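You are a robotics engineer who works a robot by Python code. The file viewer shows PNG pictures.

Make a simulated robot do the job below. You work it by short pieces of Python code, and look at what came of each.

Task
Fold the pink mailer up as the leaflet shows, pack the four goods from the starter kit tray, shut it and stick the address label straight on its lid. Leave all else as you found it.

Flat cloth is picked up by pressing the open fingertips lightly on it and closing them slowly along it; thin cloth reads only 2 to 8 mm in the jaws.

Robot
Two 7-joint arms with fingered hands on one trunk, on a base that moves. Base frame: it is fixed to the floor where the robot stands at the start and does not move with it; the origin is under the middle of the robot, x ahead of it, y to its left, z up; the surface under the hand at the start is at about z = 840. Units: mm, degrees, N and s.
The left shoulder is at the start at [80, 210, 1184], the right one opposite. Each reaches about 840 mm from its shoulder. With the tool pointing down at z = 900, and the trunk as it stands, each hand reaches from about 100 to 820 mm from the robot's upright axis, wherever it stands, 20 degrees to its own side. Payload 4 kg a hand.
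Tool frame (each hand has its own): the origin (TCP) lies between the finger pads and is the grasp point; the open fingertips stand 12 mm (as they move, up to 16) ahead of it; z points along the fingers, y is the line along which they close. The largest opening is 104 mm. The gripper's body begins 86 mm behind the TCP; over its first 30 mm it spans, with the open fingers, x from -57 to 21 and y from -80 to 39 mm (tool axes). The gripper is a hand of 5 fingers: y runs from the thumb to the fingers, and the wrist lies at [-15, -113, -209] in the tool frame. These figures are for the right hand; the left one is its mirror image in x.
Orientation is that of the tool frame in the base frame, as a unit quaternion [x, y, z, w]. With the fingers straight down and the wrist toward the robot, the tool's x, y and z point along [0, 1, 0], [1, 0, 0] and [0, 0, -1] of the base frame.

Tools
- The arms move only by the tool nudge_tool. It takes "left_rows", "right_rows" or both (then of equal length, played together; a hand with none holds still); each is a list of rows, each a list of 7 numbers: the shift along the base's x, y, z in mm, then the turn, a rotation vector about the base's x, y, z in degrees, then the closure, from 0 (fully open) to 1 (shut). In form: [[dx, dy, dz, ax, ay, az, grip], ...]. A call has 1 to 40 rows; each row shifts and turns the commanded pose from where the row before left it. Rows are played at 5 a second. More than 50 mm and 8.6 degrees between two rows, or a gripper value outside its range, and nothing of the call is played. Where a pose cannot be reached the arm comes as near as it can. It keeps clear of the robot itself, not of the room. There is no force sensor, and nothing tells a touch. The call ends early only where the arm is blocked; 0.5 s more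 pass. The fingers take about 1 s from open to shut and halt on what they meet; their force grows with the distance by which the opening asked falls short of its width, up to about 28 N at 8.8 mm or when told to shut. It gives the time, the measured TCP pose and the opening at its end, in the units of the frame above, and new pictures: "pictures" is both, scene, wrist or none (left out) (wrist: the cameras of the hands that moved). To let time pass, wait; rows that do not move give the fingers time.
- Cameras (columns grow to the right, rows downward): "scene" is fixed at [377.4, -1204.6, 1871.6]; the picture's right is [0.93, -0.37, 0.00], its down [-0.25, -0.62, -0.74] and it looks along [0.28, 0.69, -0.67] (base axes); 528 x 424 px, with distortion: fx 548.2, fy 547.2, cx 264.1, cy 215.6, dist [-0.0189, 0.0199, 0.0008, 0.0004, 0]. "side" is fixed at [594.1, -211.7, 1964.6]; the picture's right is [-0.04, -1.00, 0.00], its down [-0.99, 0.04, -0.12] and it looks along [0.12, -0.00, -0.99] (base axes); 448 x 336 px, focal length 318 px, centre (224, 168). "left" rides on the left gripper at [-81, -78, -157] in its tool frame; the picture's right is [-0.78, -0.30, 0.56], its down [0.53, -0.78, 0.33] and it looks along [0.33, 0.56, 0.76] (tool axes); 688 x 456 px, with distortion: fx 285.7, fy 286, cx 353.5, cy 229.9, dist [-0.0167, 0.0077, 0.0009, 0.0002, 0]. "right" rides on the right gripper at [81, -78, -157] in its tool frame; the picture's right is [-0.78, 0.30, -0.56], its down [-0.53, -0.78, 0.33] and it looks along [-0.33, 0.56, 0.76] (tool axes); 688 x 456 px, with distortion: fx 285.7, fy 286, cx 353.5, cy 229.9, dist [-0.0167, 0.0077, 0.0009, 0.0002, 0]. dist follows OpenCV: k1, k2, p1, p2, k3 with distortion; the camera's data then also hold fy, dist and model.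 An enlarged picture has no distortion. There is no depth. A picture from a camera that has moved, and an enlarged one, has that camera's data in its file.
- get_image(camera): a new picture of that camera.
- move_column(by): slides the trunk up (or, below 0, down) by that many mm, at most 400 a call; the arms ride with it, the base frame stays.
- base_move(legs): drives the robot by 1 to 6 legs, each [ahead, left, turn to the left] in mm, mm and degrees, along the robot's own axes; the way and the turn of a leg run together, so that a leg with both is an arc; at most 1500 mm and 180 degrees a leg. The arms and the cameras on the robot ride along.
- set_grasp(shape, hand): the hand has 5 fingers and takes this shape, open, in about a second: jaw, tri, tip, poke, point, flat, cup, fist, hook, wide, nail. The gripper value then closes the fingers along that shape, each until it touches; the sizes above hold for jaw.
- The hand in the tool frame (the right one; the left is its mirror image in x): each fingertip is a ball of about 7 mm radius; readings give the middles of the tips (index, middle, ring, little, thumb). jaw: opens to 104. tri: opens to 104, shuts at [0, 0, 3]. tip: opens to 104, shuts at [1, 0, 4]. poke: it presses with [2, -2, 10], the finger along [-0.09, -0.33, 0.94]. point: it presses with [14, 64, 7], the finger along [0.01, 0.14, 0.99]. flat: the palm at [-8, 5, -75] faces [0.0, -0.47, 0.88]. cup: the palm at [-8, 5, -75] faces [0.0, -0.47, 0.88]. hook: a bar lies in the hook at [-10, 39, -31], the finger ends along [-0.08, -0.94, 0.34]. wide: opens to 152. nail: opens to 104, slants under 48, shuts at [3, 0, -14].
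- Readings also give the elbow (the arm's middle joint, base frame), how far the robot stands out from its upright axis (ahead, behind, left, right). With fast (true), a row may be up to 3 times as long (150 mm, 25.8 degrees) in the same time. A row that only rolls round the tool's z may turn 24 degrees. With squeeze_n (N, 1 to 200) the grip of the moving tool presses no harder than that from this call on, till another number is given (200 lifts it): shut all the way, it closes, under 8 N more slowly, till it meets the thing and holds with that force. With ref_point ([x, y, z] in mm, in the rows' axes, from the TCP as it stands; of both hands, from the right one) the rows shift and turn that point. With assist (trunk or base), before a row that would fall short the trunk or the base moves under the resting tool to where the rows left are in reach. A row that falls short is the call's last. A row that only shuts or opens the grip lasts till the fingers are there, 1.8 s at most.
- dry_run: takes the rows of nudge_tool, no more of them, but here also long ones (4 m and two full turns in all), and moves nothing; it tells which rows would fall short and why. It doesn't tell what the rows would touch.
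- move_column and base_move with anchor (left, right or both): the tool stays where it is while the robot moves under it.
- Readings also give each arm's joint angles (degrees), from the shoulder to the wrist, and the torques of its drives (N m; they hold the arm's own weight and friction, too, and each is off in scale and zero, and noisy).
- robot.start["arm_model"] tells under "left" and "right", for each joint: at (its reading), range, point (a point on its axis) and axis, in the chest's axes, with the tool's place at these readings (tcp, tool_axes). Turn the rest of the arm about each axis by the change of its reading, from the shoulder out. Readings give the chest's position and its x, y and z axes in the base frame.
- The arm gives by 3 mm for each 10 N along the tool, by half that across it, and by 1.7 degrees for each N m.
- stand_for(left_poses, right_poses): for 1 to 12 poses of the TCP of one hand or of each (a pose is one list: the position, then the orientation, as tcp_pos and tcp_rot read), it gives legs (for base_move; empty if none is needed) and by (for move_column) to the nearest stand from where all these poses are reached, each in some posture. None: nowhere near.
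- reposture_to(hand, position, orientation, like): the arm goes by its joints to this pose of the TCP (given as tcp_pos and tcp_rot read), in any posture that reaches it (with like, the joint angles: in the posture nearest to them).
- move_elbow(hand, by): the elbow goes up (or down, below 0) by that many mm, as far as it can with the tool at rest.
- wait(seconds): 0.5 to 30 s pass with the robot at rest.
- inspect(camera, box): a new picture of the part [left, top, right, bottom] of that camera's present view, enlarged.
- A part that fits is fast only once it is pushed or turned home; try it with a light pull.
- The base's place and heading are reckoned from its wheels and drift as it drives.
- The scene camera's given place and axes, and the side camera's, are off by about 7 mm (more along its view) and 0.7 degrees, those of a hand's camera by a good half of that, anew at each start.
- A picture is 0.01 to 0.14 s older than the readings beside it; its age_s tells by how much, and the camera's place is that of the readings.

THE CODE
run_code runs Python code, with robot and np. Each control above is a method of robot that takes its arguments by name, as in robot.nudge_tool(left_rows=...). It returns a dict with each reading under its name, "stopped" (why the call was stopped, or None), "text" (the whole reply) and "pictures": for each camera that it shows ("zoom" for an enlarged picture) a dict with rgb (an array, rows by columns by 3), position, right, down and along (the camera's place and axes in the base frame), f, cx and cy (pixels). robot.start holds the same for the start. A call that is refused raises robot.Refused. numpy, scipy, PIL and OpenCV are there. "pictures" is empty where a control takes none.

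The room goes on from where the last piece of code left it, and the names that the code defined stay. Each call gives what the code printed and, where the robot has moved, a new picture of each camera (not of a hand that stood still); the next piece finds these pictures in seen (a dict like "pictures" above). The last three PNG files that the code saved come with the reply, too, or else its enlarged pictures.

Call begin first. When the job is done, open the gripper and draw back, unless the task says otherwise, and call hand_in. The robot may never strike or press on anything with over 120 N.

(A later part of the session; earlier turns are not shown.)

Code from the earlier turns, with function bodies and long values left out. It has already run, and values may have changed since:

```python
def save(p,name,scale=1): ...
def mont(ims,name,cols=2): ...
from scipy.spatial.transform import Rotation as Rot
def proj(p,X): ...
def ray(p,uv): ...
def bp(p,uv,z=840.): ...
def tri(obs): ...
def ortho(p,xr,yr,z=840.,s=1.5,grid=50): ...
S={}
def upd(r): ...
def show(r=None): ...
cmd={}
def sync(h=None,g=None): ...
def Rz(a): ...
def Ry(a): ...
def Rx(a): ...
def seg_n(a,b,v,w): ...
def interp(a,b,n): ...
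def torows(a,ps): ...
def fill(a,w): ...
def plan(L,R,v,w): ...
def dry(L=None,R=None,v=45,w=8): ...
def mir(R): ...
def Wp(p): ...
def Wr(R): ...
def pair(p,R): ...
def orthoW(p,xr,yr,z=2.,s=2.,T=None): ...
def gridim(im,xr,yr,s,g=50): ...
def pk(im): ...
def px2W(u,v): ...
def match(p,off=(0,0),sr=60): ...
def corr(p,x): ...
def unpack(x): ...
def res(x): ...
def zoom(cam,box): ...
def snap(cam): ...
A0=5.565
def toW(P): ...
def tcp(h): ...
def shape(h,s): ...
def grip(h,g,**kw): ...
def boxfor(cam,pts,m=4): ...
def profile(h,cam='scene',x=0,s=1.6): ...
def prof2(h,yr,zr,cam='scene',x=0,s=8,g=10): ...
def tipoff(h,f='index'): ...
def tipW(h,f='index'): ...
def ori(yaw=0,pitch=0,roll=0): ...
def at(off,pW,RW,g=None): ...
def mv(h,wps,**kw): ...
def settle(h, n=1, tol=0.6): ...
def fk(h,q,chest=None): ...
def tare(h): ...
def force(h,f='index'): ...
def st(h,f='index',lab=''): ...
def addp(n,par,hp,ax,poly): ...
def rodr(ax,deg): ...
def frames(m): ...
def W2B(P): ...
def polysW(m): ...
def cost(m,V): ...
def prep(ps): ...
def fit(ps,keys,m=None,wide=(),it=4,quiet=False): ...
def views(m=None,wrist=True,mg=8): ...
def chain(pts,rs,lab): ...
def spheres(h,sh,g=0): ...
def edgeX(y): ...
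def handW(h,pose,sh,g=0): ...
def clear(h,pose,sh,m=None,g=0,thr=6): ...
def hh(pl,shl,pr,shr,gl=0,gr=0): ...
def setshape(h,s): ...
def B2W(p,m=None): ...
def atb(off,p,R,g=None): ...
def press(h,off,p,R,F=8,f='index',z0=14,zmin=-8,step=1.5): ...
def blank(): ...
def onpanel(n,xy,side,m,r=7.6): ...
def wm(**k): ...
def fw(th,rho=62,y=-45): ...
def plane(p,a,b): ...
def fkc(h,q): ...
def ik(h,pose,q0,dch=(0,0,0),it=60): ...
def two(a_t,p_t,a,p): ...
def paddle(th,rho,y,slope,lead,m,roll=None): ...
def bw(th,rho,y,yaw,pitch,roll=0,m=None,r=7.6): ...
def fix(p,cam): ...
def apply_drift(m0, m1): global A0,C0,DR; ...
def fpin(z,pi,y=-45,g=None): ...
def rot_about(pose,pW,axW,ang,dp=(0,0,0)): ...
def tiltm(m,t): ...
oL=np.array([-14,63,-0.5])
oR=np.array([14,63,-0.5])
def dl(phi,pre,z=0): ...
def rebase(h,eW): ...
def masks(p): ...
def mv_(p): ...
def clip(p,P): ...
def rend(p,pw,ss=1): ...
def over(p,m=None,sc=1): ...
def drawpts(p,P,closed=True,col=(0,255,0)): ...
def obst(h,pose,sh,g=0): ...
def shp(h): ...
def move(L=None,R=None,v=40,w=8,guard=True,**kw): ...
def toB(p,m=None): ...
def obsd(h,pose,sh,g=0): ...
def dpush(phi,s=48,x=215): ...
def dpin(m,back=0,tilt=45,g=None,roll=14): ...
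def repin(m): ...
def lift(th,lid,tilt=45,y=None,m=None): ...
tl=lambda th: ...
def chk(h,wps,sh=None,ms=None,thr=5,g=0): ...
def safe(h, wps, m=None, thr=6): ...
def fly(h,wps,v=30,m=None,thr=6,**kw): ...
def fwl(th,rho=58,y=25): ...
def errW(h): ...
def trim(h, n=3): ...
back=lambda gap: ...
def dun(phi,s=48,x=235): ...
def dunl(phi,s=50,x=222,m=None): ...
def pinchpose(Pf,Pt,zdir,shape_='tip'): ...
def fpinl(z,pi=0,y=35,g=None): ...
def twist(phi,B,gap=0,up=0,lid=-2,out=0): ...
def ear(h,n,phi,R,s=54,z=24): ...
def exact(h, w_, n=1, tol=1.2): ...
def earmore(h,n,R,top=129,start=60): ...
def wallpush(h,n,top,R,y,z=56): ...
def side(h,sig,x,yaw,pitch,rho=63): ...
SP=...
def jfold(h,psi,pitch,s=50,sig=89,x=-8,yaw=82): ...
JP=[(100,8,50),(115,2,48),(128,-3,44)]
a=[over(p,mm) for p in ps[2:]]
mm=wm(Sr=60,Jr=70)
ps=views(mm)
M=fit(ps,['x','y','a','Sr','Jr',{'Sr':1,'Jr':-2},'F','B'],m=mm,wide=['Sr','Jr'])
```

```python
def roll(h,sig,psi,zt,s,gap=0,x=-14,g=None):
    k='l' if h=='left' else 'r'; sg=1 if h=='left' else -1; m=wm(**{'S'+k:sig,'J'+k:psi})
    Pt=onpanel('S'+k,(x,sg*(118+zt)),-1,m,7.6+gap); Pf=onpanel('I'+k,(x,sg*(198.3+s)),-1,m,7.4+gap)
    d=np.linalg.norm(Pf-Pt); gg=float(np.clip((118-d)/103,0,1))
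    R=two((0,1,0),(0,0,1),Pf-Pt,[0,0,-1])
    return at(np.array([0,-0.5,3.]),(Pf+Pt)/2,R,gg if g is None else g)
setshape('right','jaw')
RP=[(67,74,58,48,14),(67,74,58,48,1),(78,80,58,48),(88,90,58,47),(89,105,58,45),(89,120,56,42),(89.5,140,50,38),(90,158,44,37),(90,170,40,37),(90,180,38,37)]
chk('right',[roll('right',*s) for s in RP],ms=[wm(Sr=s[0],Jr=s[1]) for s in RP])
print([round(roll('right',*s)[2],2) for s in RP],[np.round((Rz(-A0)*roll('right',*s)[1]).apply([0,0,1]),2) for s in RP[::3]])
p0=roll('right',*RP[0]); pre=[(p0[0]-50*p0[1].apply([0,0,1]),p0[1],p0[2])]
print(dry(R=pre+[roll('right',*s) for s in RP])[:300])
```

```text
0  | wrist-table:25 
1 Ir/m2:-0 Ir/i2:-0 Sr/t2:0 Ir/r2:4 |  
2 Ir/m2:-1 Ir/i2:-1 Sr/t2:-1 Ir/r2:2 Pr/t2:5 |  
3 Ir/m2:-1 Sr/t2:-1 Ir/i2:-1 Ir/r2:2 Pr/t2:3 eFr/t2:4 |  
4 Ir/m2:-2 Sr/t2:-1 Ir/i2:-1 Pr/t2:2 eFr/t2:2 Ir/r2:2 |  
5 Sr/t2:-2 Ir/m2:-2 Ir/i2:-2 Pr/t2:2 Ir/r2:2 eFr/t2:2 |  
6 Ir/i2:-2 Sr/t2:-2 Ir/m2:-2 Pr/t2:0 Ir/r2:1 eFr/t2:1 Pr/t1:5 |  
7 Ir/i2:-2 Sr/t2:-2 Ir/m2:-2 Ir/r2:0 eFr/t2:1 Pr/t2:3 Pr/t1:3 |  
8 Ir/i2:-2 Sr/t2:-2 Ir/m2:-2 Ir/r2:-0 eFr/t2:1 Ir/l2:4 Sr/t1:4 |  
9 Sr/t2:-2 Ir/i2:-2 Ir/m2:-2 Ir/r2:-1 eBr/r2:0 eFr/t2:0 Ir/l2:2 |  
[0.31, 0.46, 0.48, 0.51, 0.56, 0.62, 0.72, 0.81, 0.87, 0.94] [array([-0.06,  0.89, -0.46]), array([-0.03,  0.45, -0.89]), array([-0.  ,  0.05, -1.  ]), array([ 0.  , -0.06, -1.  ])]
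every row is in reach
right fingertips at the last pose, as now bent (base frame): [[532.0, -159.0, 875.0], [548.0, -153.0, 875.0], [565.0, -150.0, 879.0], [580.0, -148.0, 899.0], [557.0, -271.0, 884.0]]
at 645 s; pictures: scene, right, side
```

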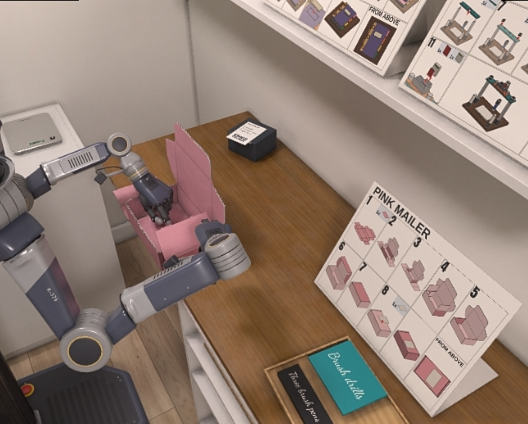

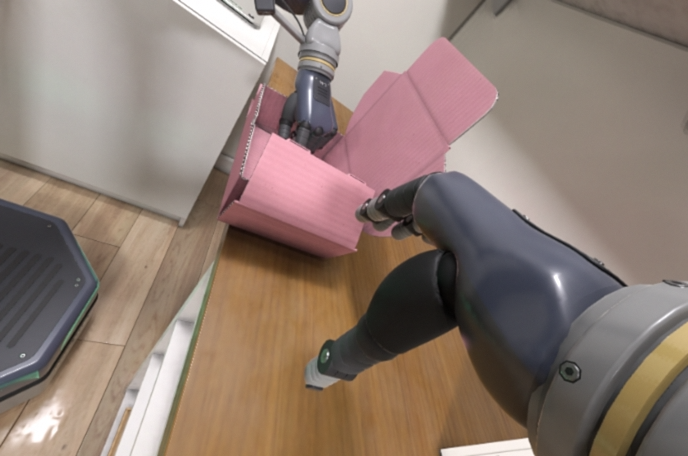

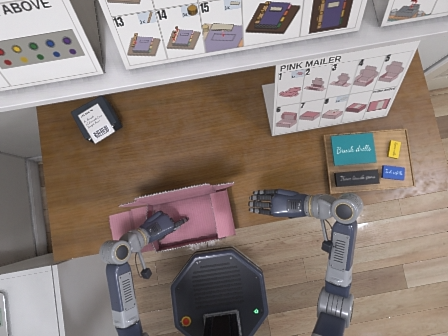

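```python
ps=views()
save(mont([over(p,M) for p in ps]),'a.png') if True else None
```

```text
Traceback (most recent call last):
  File "code82", line 2, in <module>
    save(mont([over(p,M) for p in ps]),'a.png') if True else None
         ~~~~^^^^^^^^^^^^^^^^^^^^^^^^^
TypeError: mont() missing 1 required positional argument: 'name'
at 645 s; pictures: 1095_zoom.png, 1096_zoom.png
```

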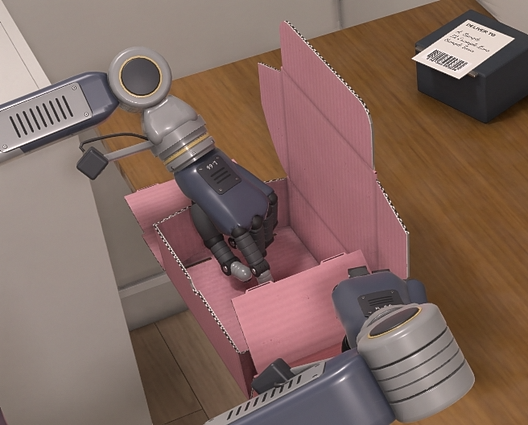

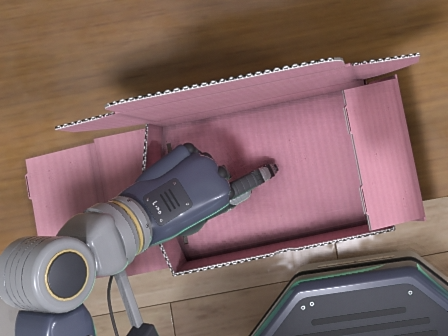

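```python
mont([over(p,M) for p in ps],'a.png')
print(pre)
print(toW(pre[0]) if not isinstance(pre,list) else [toW(p_[0]) for p_ in pre])
ws=[roll('right',*s) for s in RP]
chk('right',ws,ms=[wm(Sr=s[0],Jr=s[1]) for s in RP])
print([round(w[2],2) for w in ws])
for w in ws: print(np.round(Rz(-A0).apply(w[1].apply([0,0,1])),2), np.round(Rz(-A0).apply(w[1].apply([0,1,0])),2))
```

```text
[(array([ 561.02041581, -286.44562826,  949.91325107]), Rotation.from_matrix(array([[-9.85659325e-01, -7.72168933e-02, -1.50044149e-01],
                            [-1.68747430e-01,  4.51026429e-01,  8.76412839e-01],
                            [-1.38777878e-17,  8.89164052e-01, -4.57588558e-01]])), 0.31432802348959493)]
[array([ -90.18581502, -148.2255497 ,  107.91325107])]
0  | wrist-table:25 
1 Ir/m2:-0 Ir/i2:-0 Sr/t2:0 Ir/r2:4 |  
2 Ir/m2:-1 Ir/i2:-1 Sr/t2:-1 Ir/r2:2 Pr/t2:5 |  
3 Ir/m2:-1 Sr/t2:-1 Ir/i2:-1 Ir/r2:2 Pr/t2:3 eFr/t2:4 |  
4 Ir/m2:-2 Sr/t2:-1 Ir/i2:-1 Pr/t2:2 eFr/t2:2 Ir/r2:2 |  
5 Sr/t2:-2 Ir/m2:-2 Ir/i2:-2 Pr/t2:2 Ir/r2:2 eFr/t2:2 |  
6 Ir/i2:-2 Sr/t2:-2 Ir/m2:-2 Pr/t2:0 Ir/r2:1 eFr/t2:1 Pr/t1:5 |  
7 Ir/i2:-2 Sr/t2:-2 Ir/m2:-2 Ir/r2:0 eFr/t2:1 Pr/t2:3 Pr/t1:3 |  
8 Ir/i2:-2 Sr/t2:-2 Ir/m2:-2 Ir/r2:-0 eFr/t2:1 Ir/l2:4 Sr/t1:4 |  
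9 Sr/t2:-2 Ir/i2:-2 Ir/m2:-2 Ir/r2:-1 eBr/r2:0 eFr/t2:0 Ir/l2:2 |  
[0.31, 0.46, 0.48, 0.51, 0.56, 0.62, 0.72, 0.81, 0.87, 0.94]
[-0.06  0.89 -0.46] [-0.03  0.46  0.89]
[-0.06  0.86 -0.5 ] [-0.04  0.5   0.86]
[-0.05  0.7  -0.72] [-0.05  0.72  0.7 ]
[-0.03  0.45 -0.89] [-0.06  0.89  0.46]
[-0.02  0.27 -0.96] [-0.07  0.96  0.27]
[-0.01  0.14 -0.99] [-0.07  0.99  0.14]
[-0.    0.05 -1.  ] [-0.07  1.    0.05]
[ 0.   -0.02 -1.  ] [-0.07  1.   -0.02]
[ 0.   -0.03 -1.  ] [-0.07  1.   -0.03]
[ 0.   -0.06 -1.  ] [-0.07  1.   -0.06]
at 645 s; pictures: a.png
```

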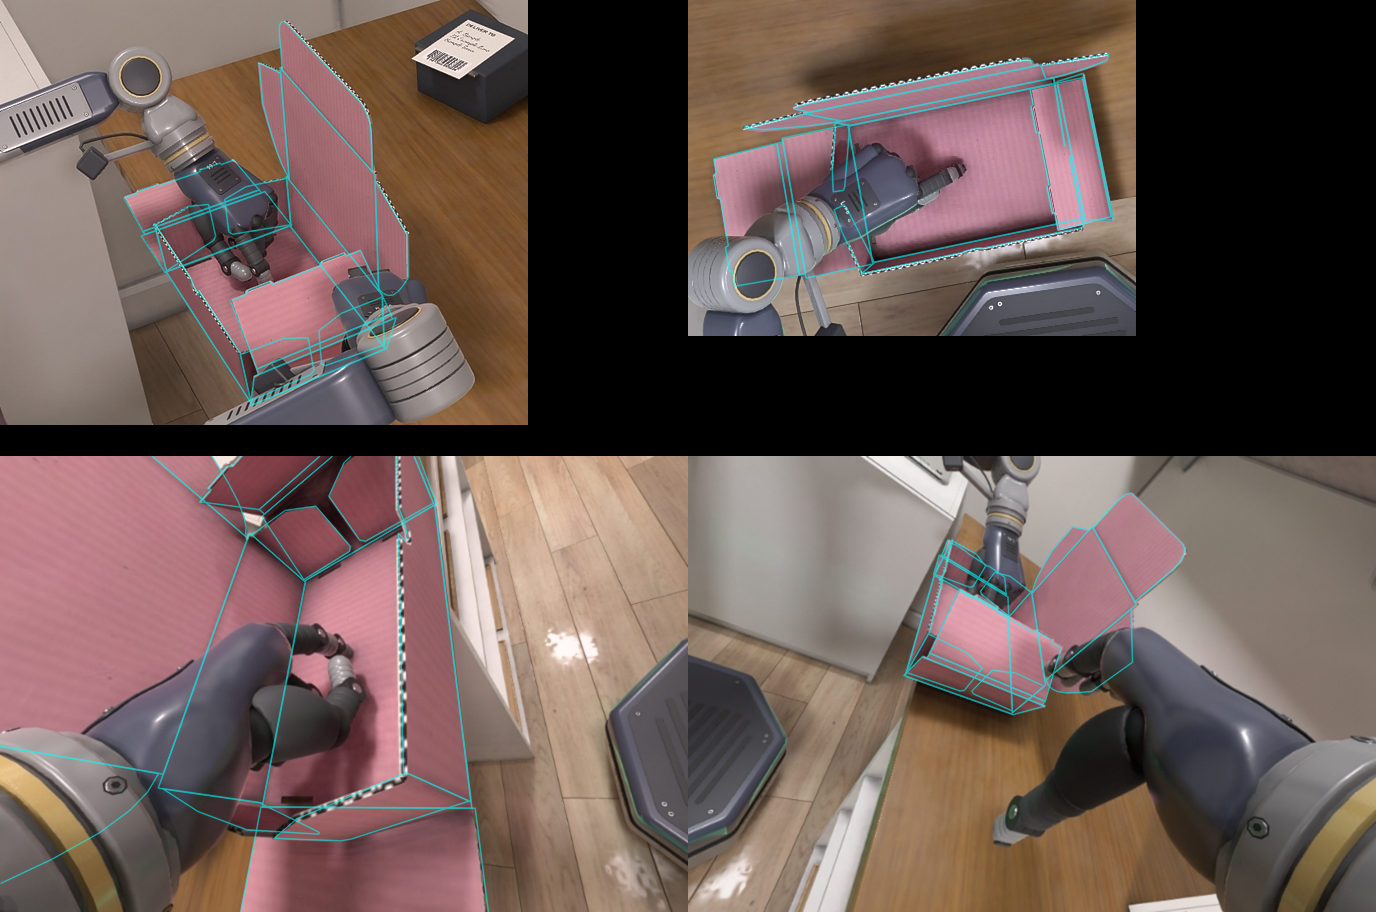

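```python
fly('right',pre,thr=4)
mv('right',[ws[0]],v=20,quiet=True)
print(trim('right'))
mv('right',[ws[0]],v=20,quiet=True)
mv('right',ws[1:5],v=12,w=5,quiet=True)
print(np.round(errW('right'),1),S['right_opening'] if 'right_opening' in S else [k for k in S])
ps=views(); m=wm(Sr=89,Jr=105)
mont([over(p,m) for p in ps],'a.png')
```

```text
right err [-0.5  0.8  0.7] [0.1 0.1 0. ] w 68.7 J [  38   35  -34   39  113 -111 -107] elz 1028
right err [-2.4  2.1  0.8] [-0.   0.2 -0.1] w 70.9 J [  34   32  -36   40  114 -106 -110] elz 1016
[-1.1  1.9 -0.4]
[-0.6 -1.1  0.3] ['stopped', 't', 'left_tcp_pos', 'left_tcp_rot', 'left_width', 'left_shape', 'left_fingertips', 'left_joint angles', 'left_joint torques', 'left_elbow', 'right_tcp_pos', 'right_tcp_rot', 'right_width', 'right_shape', 'right_fingertips', 'right_joint angles', 'right_joint torques', 'right_elbow', 'trunk travel left (down, up)', 'robot x, y, heading', 'stands out', 'chest position', 'chest axes', "left joints allow a turn about the tool's z of", "right joints allow a turn about the tool's z of"]
at 653 s; pictures: scene, right, left, side, a.png
```

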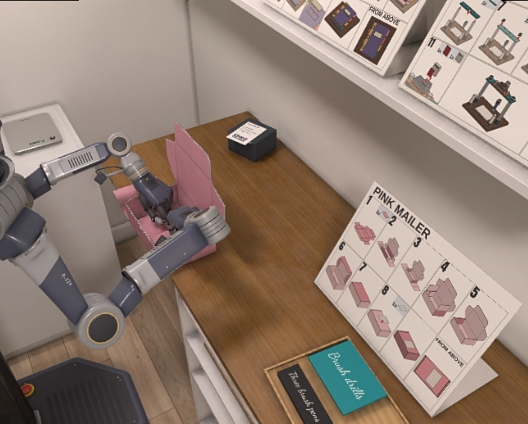

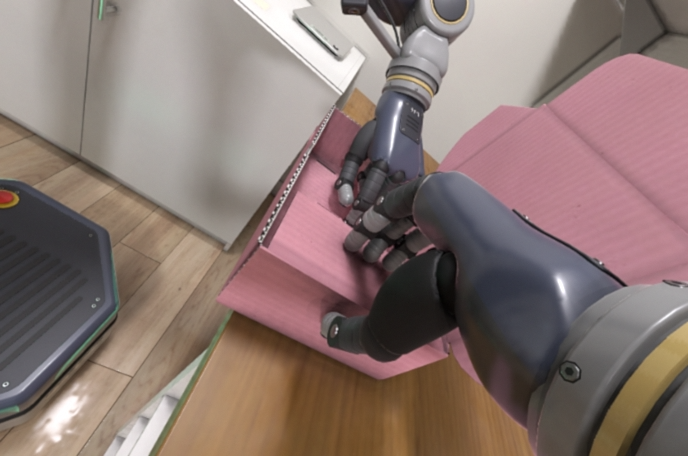

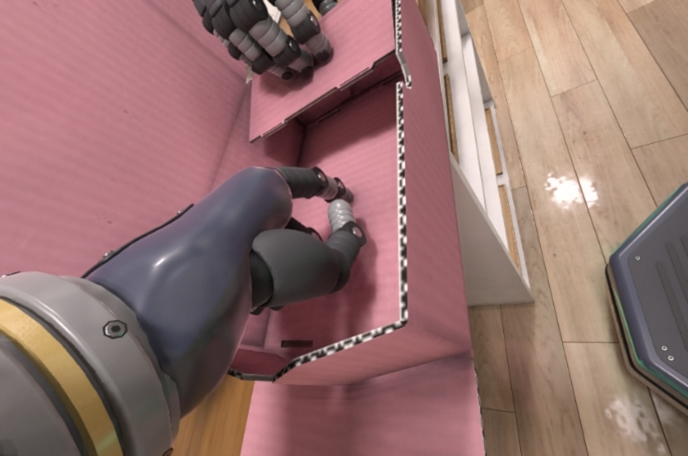

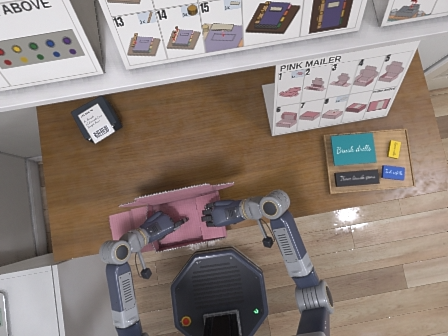

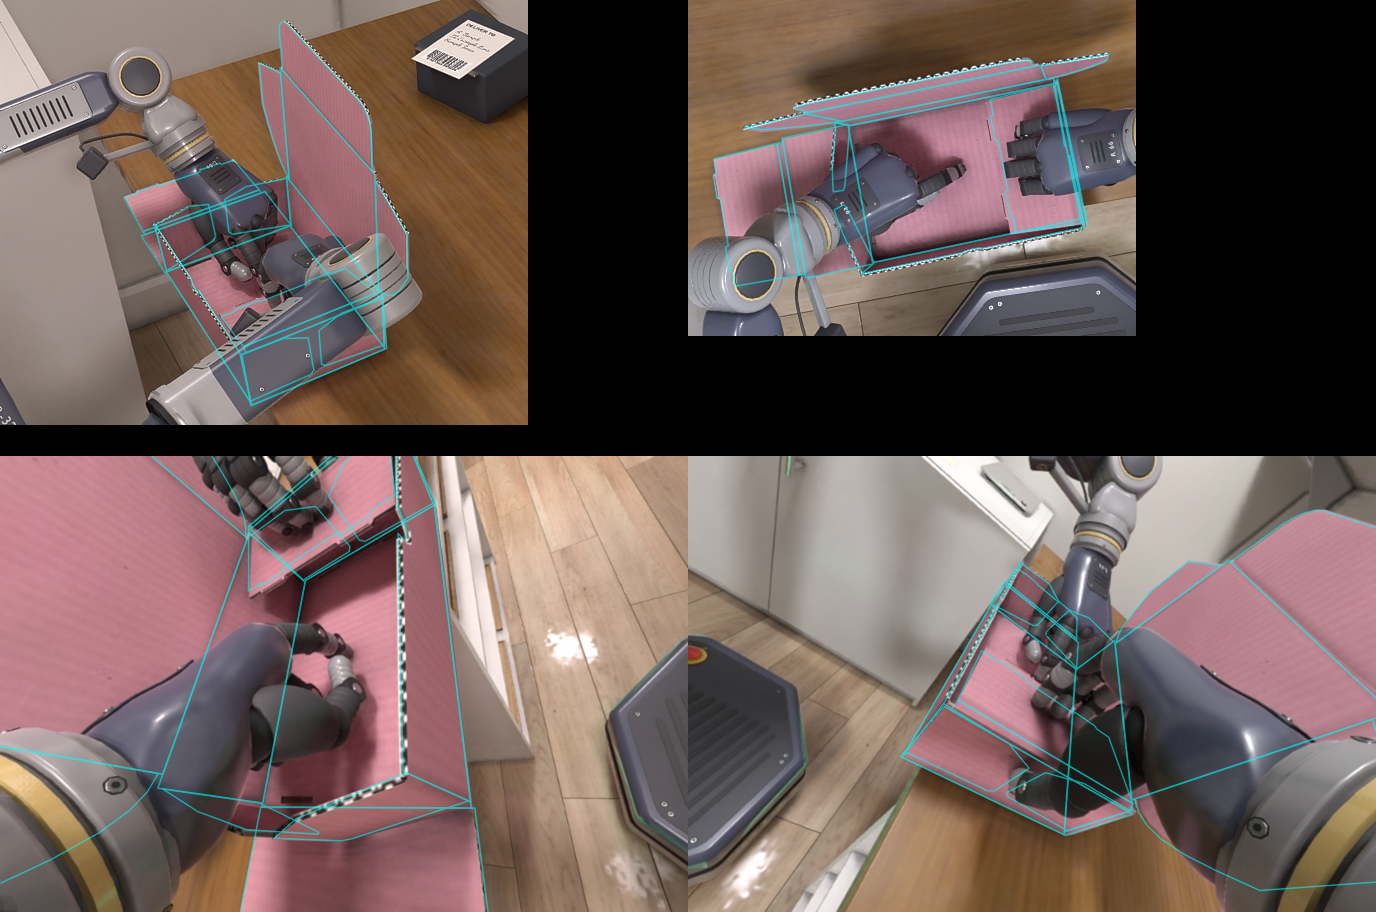

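```python
mv('right',ws[5:8],v=10,w=4,quiet=True)
print(np.round(errW('right'),1),S['right_width'],S['right_fingertips'])
ps=views(); m=wm(Sr=90,Jr=158)
mont([over(p,m) for p in ps],'a.png')
pl=ps[2]
z=zoom('left',boxfor('left',W2B(np.array([B2W([x,-105,z]) for x in (-75,75) for z in (0,70)])),10)) if False else None
```

```text
right err [ 0.6 -0.8  6.2] [ 0.3 -0.2 -0.1] w 24.9 J [ 34  35 -58  82  63 -87 -66] elz 1032
[ 0.5 -0.9  6.2] 24.9 [[6.1, 14.3, 1.8], [-11.3, 15.4, 1.3], [-27.6, 15.0, -0.1], [-42.9, 17.2, -11.8], [0.2, -13.3, 0.0]]
at 655 s; pictures: scene, right, side, a.png
```

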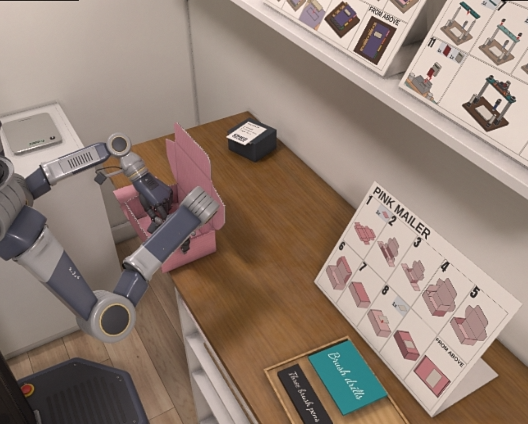

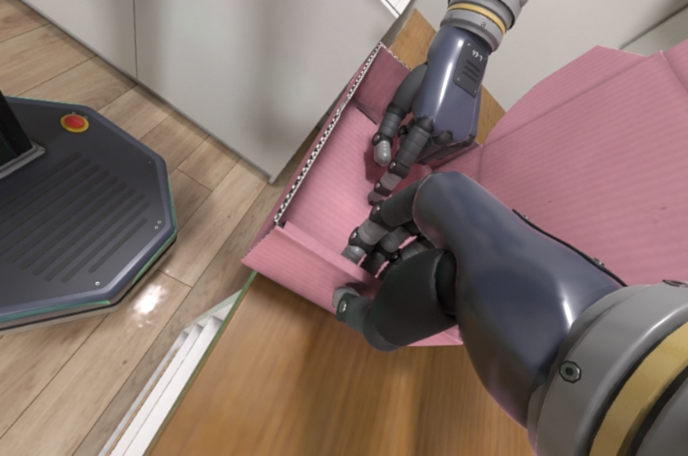

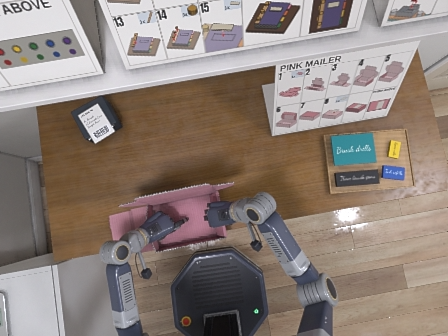

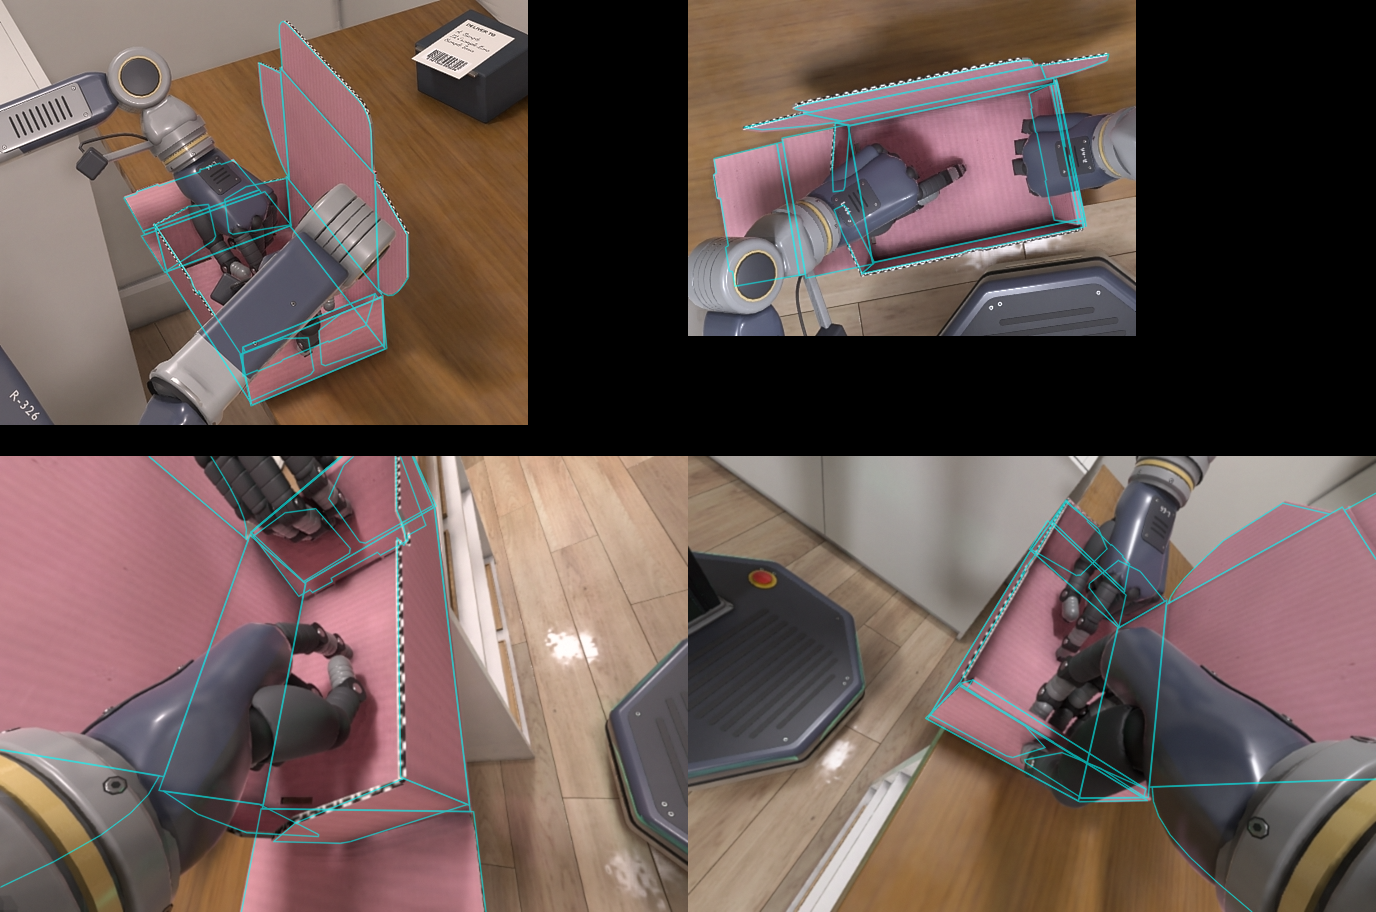

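```python
z1=zoom('left',[220,40,420,180]); z2=zoom('right',[230,190,420,350])
mont([z1['rgb'],over(z1,m),z2['rgb'],over(z2,m)],'a.png')
print(S['right_joint torques'],S['left_joint torques'], errW('left'))
```

```text
[-2.26, 3.95, -0.11, 2.92, 0.66, 0.53, 0.02] [-0.25, 1.72, -0.93, 0.39, -1.8, -1.24, -0.13] [ 1.47767057 -1.26811973  7.19343987]
at 655 s; pictures: a.png
```

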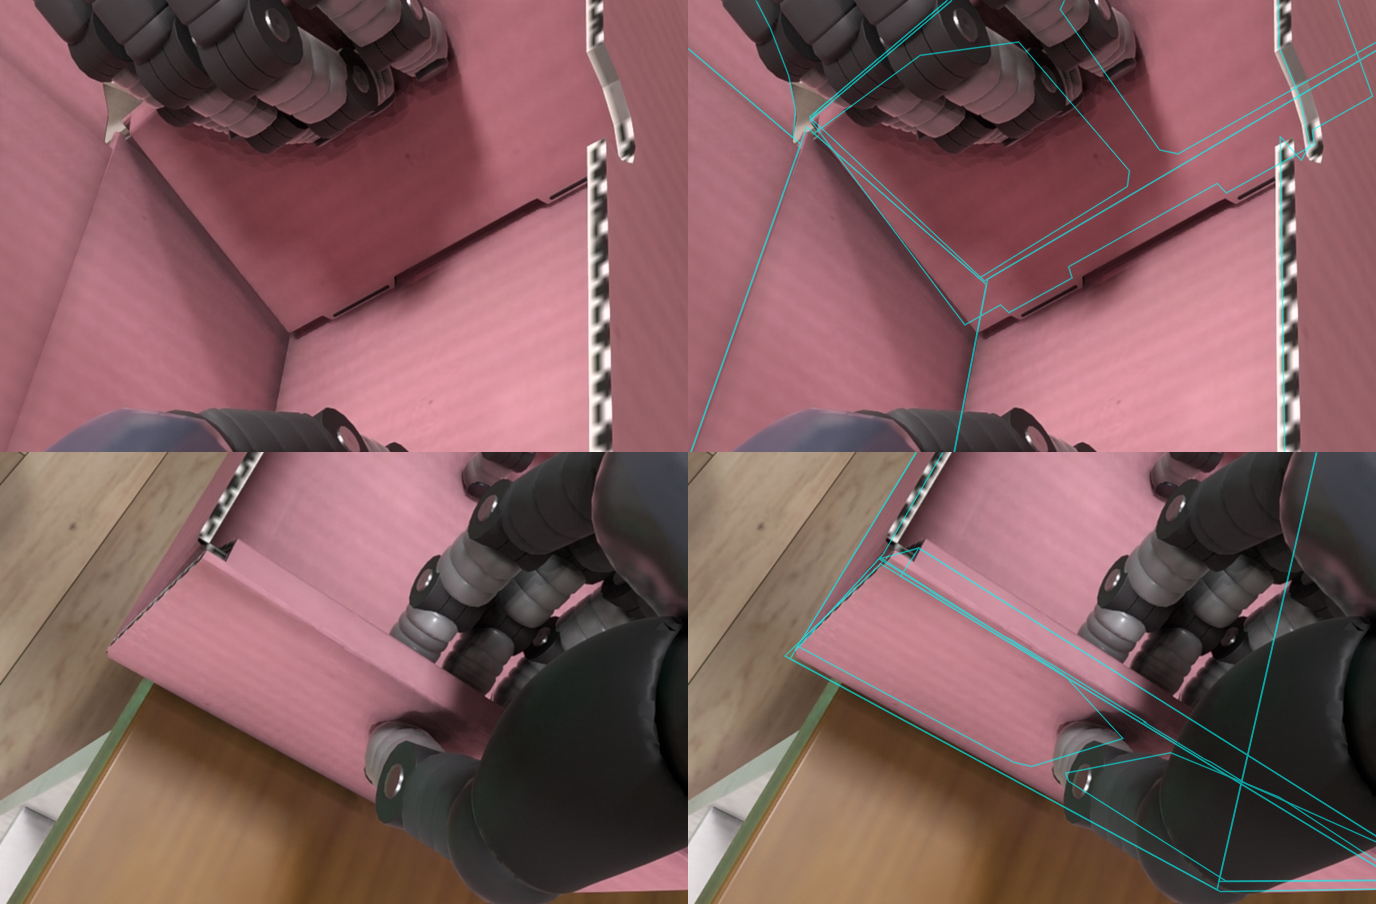

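```python
def up(w,dz): return (w[0]+np.array([0,0,dz]),w[1],w[2])
mv('right',[up(ws[7],6)],v=10,w=4,quiet=True); print(np.round(errW('right'),1),S['right_width'])
mv('right',[roll('right',90,168,48,30)],v=10,w=4,quiet=True); print(np.round(errW('right'),1),S['right_width'])
z1=zoom('left',[220,40,420,180])
mv('right',[roll('right',90,180,47,27)],v=10,w=4,quiet=True); print(np.round(errW('right'),1),S['right_width'],S['right_fingertips'])
z2=zoom('left',[220,20,420,160]); z3=zoom('right',[230,190,420,350])
m=wm(Sr=90,Jr=180)
mont([z1['rgb'],z2['rgb'],over(z2,m),z3['rgb']],'a.png')
```

```text
[ 0.1 -0.9  2.1] 22.8
right err [-1.9  2.2  4.3] [ 0.3 -0.4 -0.1] w 16.9 J [ 33  36 -58  83  62 -87 -65] elz 1031
[-1.6  2.4  4.3] 16.9
right err [-1.3  3.2  5.3] [ 0.7 -0.3  0.4] w 16.2 J [ 34  35 -58  82  64 -87 -67] elz 1030
[-1.   3.3  5.3] 16.2 [[6.0, 14.2, 2.8], [-10.8, 15.2, 2.6], [-26.6, 12.7, 0.8], [-42.8, 13.0, -11.7], [-0.3, -12.1, 1.0]]
at 657 s; pictures: scene, right, left, side, a.png
```

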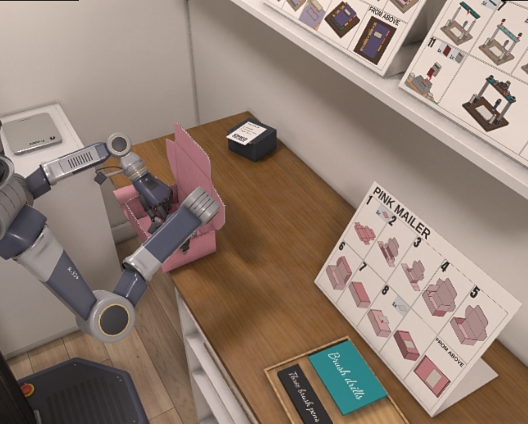

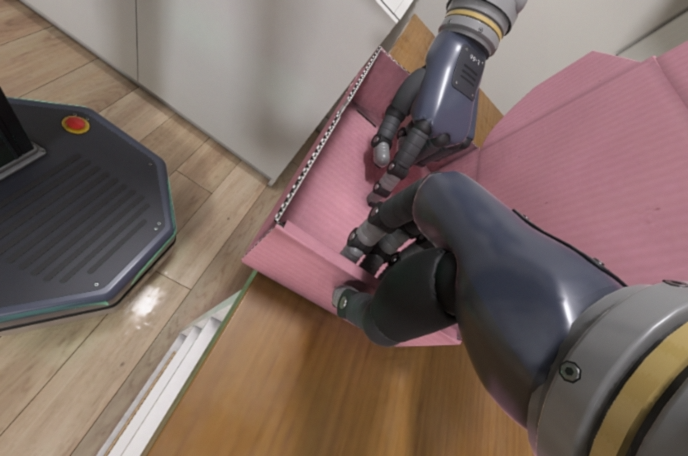

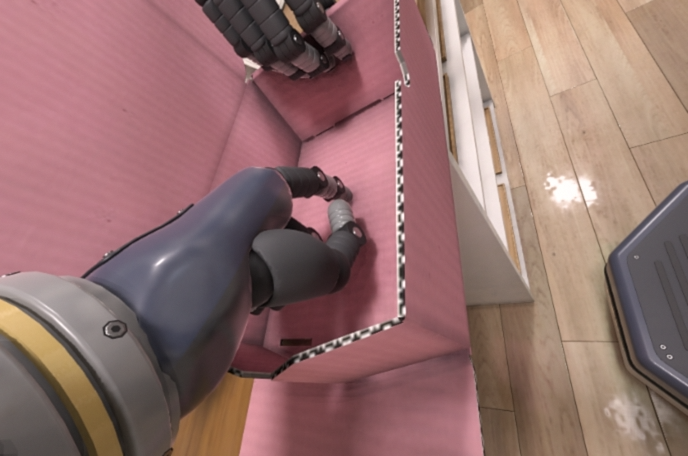

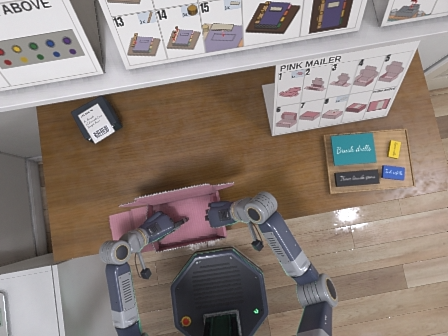

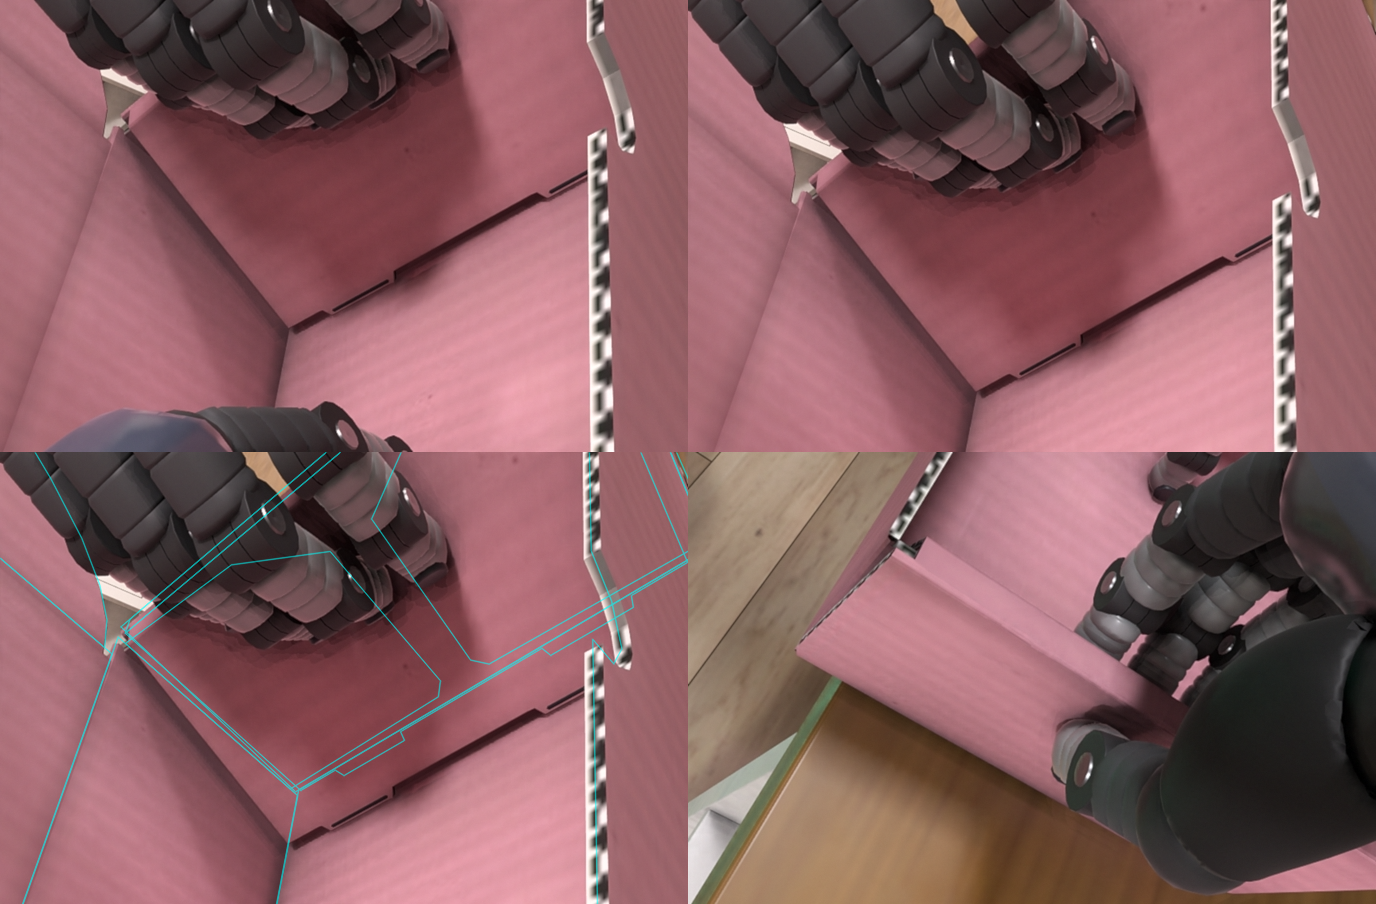

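```python
sync('right',g=cmd['right'][2])
w0=fill(cmd['right'],cmd['right']) if False else (cmd['right'][0].copy(),cmd['right'][1],0.97)
Pt=tcp('right')[0]+tcp('right')[1].apply(tipoff('right','thumb')+np.array([0,7,0]))
ax=Rz(A0+M['a']).apply([1,0,0])
def rr(w,P,ang,dz=0,g=None):
    Q=Rot.from_rotvec(ax*np.radians(ang)); return (P+Q.apply(w[0]-P)+np.array([0,0,dz]),Q*w[1],w[2] if g is None else g)
print(np.round(Rz(-M['a']).apply(tipW('right','thumb')-[M['x'],M['y'],0]),1),np.round(Rz(-M['a']).apply(tipW('right','index')-[M['x'],M['y'],0]),1))
print(errW('right'))
```

```text
[ -14.4 -123.    54.3] [-20.8 -96.7  52.4]
[0. 0. 0.]
at 657 s; pictures: none, as the robot has not moved
```

```python
w9=roll('right',90,180,47,27)
cmd['right']=[w9[0].copy(),w9[1],w9[2]]
wa=(w9[0]+Rz(A0).apply([0,1.0,5.0]),w9[1],w9[2])
mv('right',[wa],v=10,quiet=True); print(np.round(errW('right'),1),S['right_width'],S['right_fingertips'])
zs=[]
for ang in (6,12):
    mv('right',[rr(wa,Pt,ang,g=1.0)],v=10,w=3,quiet=True); print(ang,np.round(errW('right'),1),S['right_width'],S['right_fingertips'])
    zs.append(zoom('left',[220,20,420,160])['rgb']); zs.append(zoom('right',[230,190,420,350])['rgb'])
mont(zs,'a.png')
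```

```text
[-0.8  0.8  0.8] 16.7 [[6.0, 14.2, 2.8], [-10.1, 13.7, 3.0], [-27.1, 12.7, 0.5], [-42.8, 13.0, -11.7], [-0.3, -12.1, 1.0]]
6 [-1.   0.5  1. ] 14.5 [[4.5, 13.2, 3.7], [-10.5, 14.0, 3.2], [-27.6, 13.4, 0.1], [-43.1, 11.4, -12.4], [0.4, -10.1, 2.8]]
12 [-1.5  0.9 -0.7] 15.0 [[4.5, 13.2, 3.7], [-10.5, 14.0, 3.2], [-27.6, 13.4, 0.1], [-43.1, 11.4, -12.4], [0.3, -11.2, 1.2]]
at 659 s; pictures: scene, right, side, a.png
```

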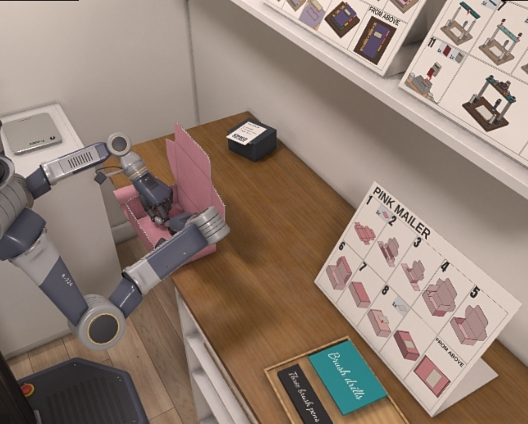

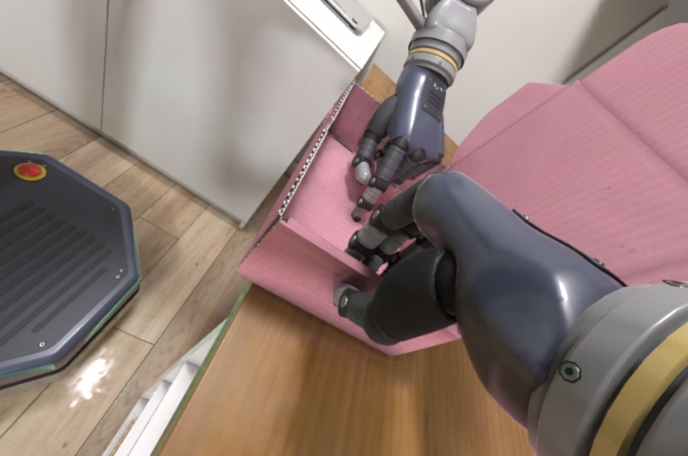

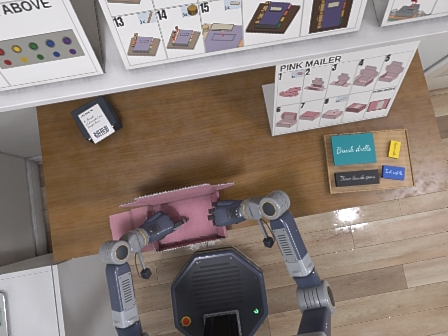

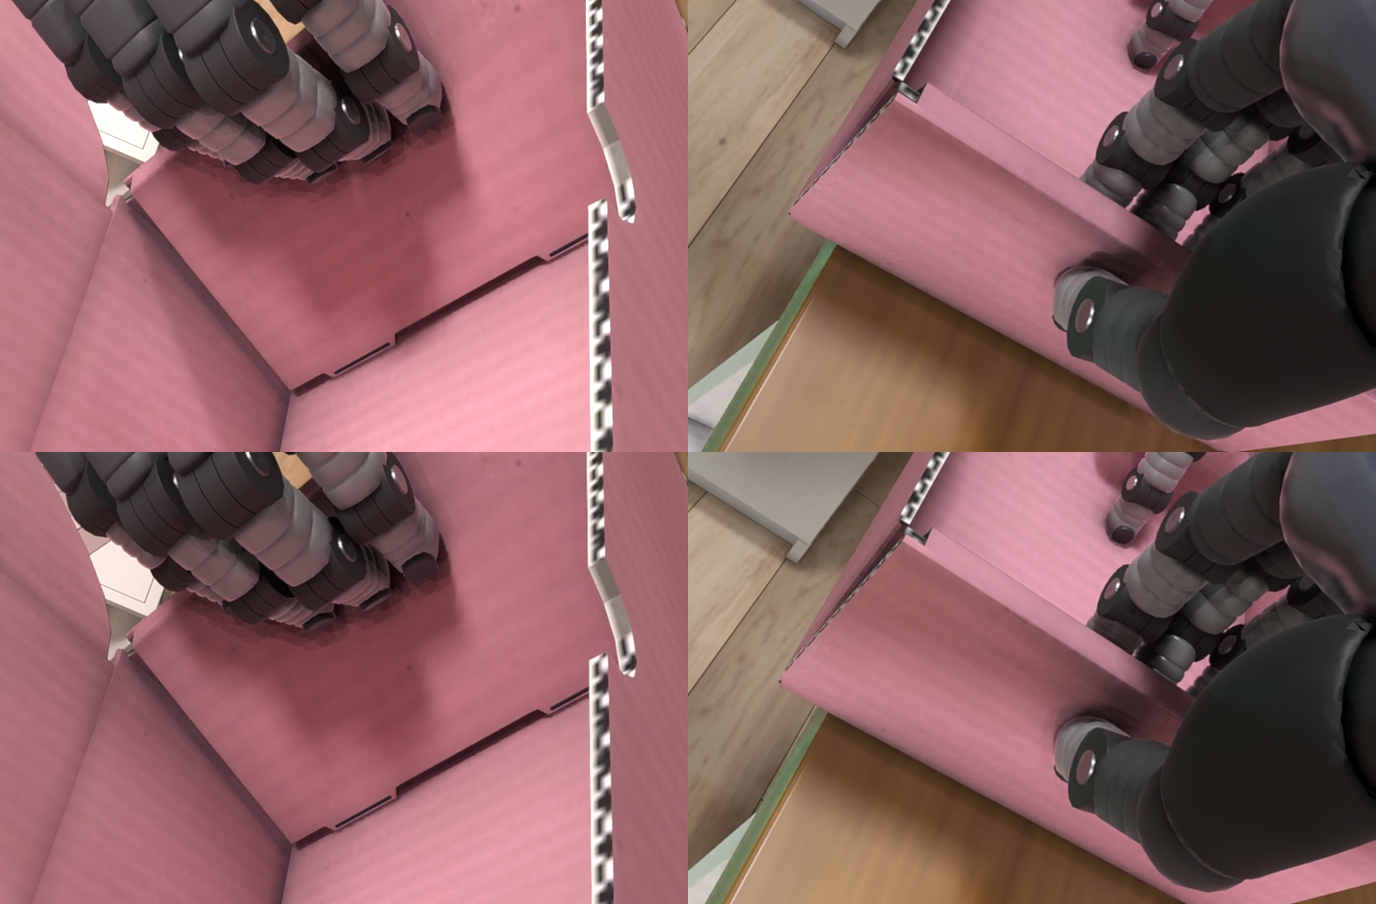

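```python
z1=zoom('left',[290,95,375,150]); z2=zoom('right',[250,195,335,250]); z3=zoom('left',[225,45,310,100]); z4=zoom('left',[350,70,435,125])
mont([z1['rgb'],z2['rgb'],z3['rgb'],z4['rgb']],'a.png')
def blk(p): return np.round(Rz(-M['a']).apply(np.array(p)-[M['x'],M['y'],0]),1)
```

```text
at 659 s; pictures: a.png
```

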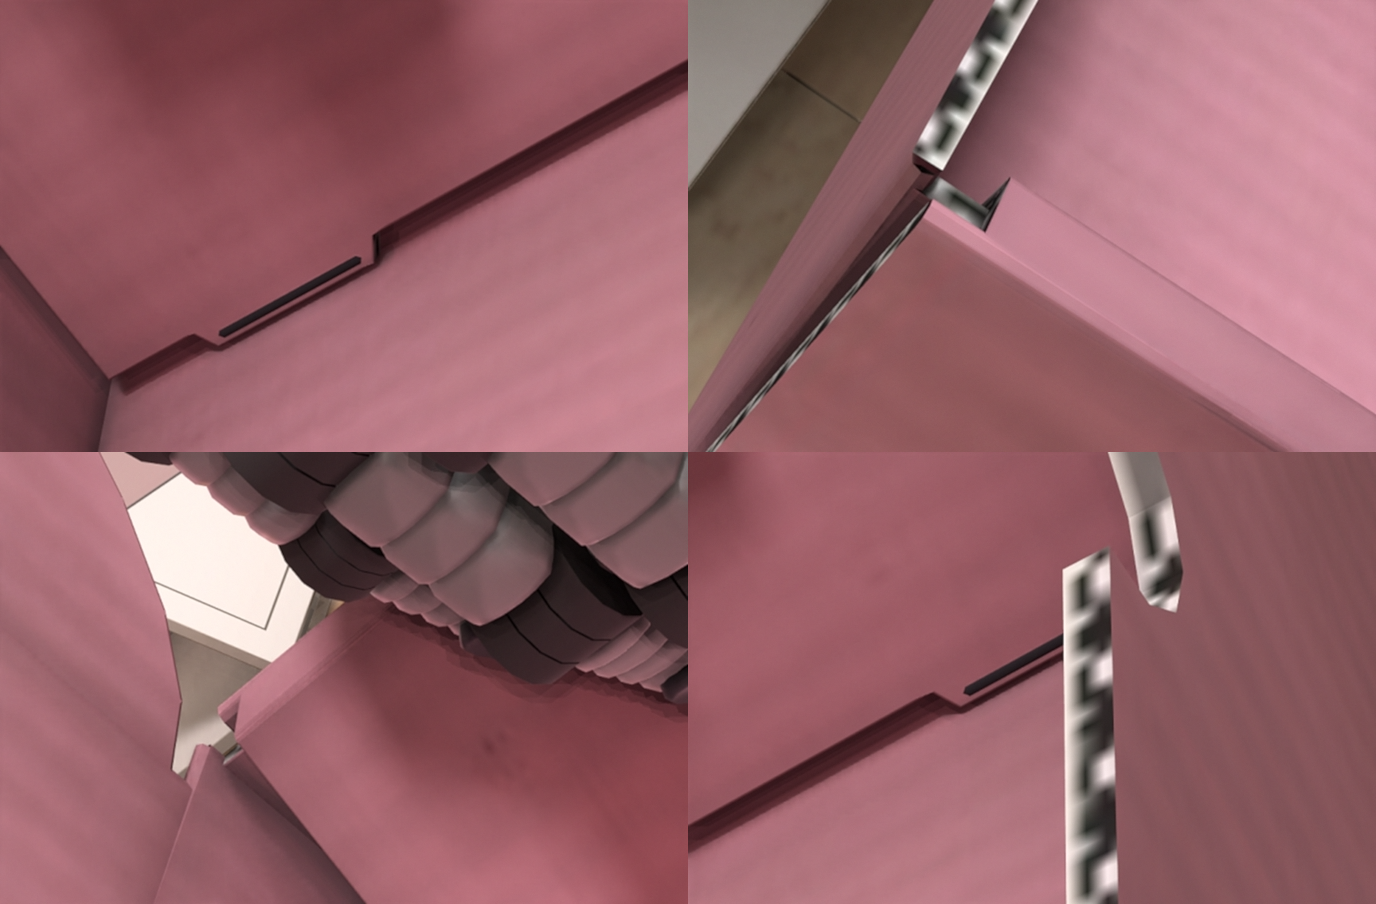

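```python
def bpb(p,uv,z): return blk(toW(bp(p,uv,842+z)))
for uv in [(220,335),(360,260),(218,348),(376,264),(110,378),(195,335),(688,60)]:
    print(uv,bpb(z1,uv,1.1),bpb(z1,uv,3))
z5=zoom('left',[255,315,340,370]); 
z6=zoom('side',boxfor('side',W2B(np.array([B2W([x,y,0]) for x in(-75,75) for y in(110,275)])),3))
mont([z5['rgb'],z6['rgb']],'a.png')
```

```text
(220, 335) [ 54.1 -91.5   1.1] [ 51.9 -88.6   3. ]
(360, 260) [ 30.6 -91.1   1.1] [ 28.7 -88.2   3. ]
(218, 348) [ 54.1 -89.1   1.1] [ 51.9 -86.3   3. ]
(376, 264) [ 27.7 -88.7   1.1] [ 25.9 -85.8   3. ]
(110, 378) [ 74.9 -95.    1.1] [ 72.4 -92.1   3. ]
(195, 335) [ 59.  -94.2   1.1] [ 56.8 -91.3   3. ]
(688, 60) [-17.3 -94.4   1.1] [-18.6 -91.5   3. ]
at 659 s; pictures: a.png
```

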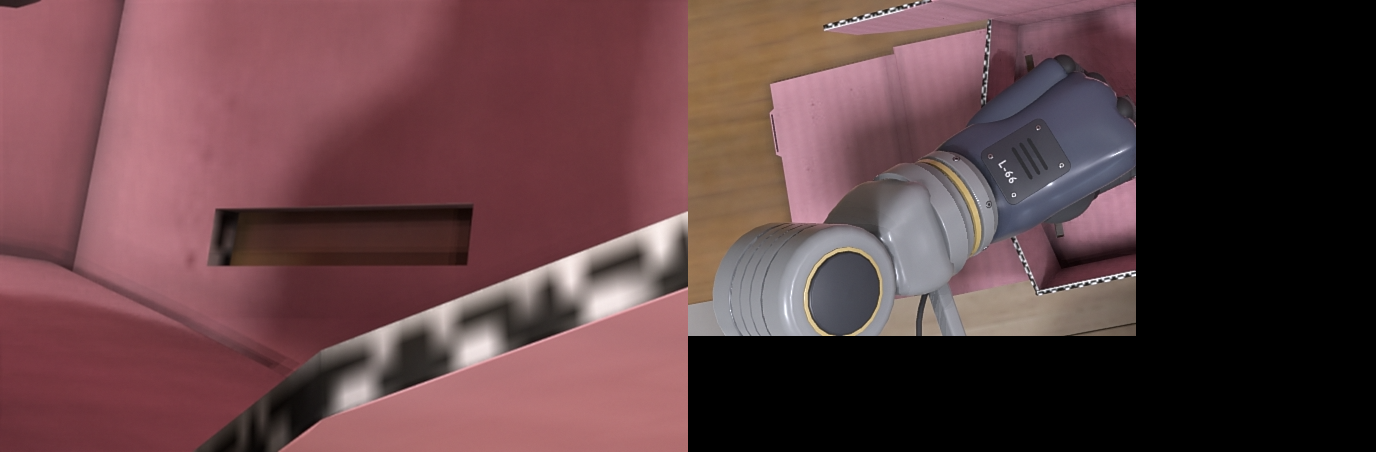

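```python
def bpx(p,uv,ax,val):
    o=Rz(-M['a']).apply(toW(p['position'])-[M['x'],M['y'],0]); d=Rz(-M['a']-A0).apply(ray(p,uv)); t=(val-o[ax])/d[ax]; return np.round(o+t*d,1)
print('slot',[bpb(z5,uv,1.1) for uv in [(215,208),(473,205),(467,265),(207,266)]], bpb(z5,(75,268),1.1))
print('right cam')
for n,uv,x in [('wall top corner',(930-688,203),-77),('P start',(985-688,230),-72.7),('P end',(1010-688,178),-72.7),('F top end',(940-688,171),-74.6),('F top end out',(915-688,153),-76.4)]:
    print(n,bpx(z2,uv,0,x))
print('left cam')
for n,uv,x in [('P start',(218,708-452),72.7),('P end',(240,733-452),72.7),('B top end',(200,746-452),75)]:
    print(n,bpx(z3,uv,0,x))
print('flap corner',bpx(z1,(110,378),0,70),'tab',bpx(z1,(218,348),0,53),bpx(z1,(376,264),0,27),bpx(z1,(195,335),0,54))
print(Rz(-M['a']).apply(toW(z1['position'])-[M['x'],M['y'],0]),Rz(-M['a']).apply(toW(z2['position'])-[M['x'],M['y'],0]))
```

```text
slot [array([ 56.7, 110.1,   1.1]), array([ 25. , 110.5,   1.1]), array([ 24.9, 115.1,   1.1]), array([ 56.5, 115. ,   1.1])] [ 74.8 115.    1.1]
right cam
wall top corner [ -77.  -123.1   80.3]
P start [ -72.7 -120.6   78.2]
P end [ -72.7 -115.2   77.8]
F top end [ -74.6 -103.6   61.5]
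F top end out [ -76.4 -100.4   58. ]
left cam
P start [  72.7 -113.6   76. ]
P end [  72.7 -113.    72.8]
B top end [  75.  -109.    75.6]
flap corner [ 70.  -89.3   4.8] tab [ 53.  -87.7   2.1] [ 27.  -87.6   1.9] [ 54.  -87.7   5.3]
[-115.88260638  132.37879511  148.37643804] [ -94.52833243 -222.1417861   195.36157795]
at 659 s; pictures: none, as the robot has not moved
```

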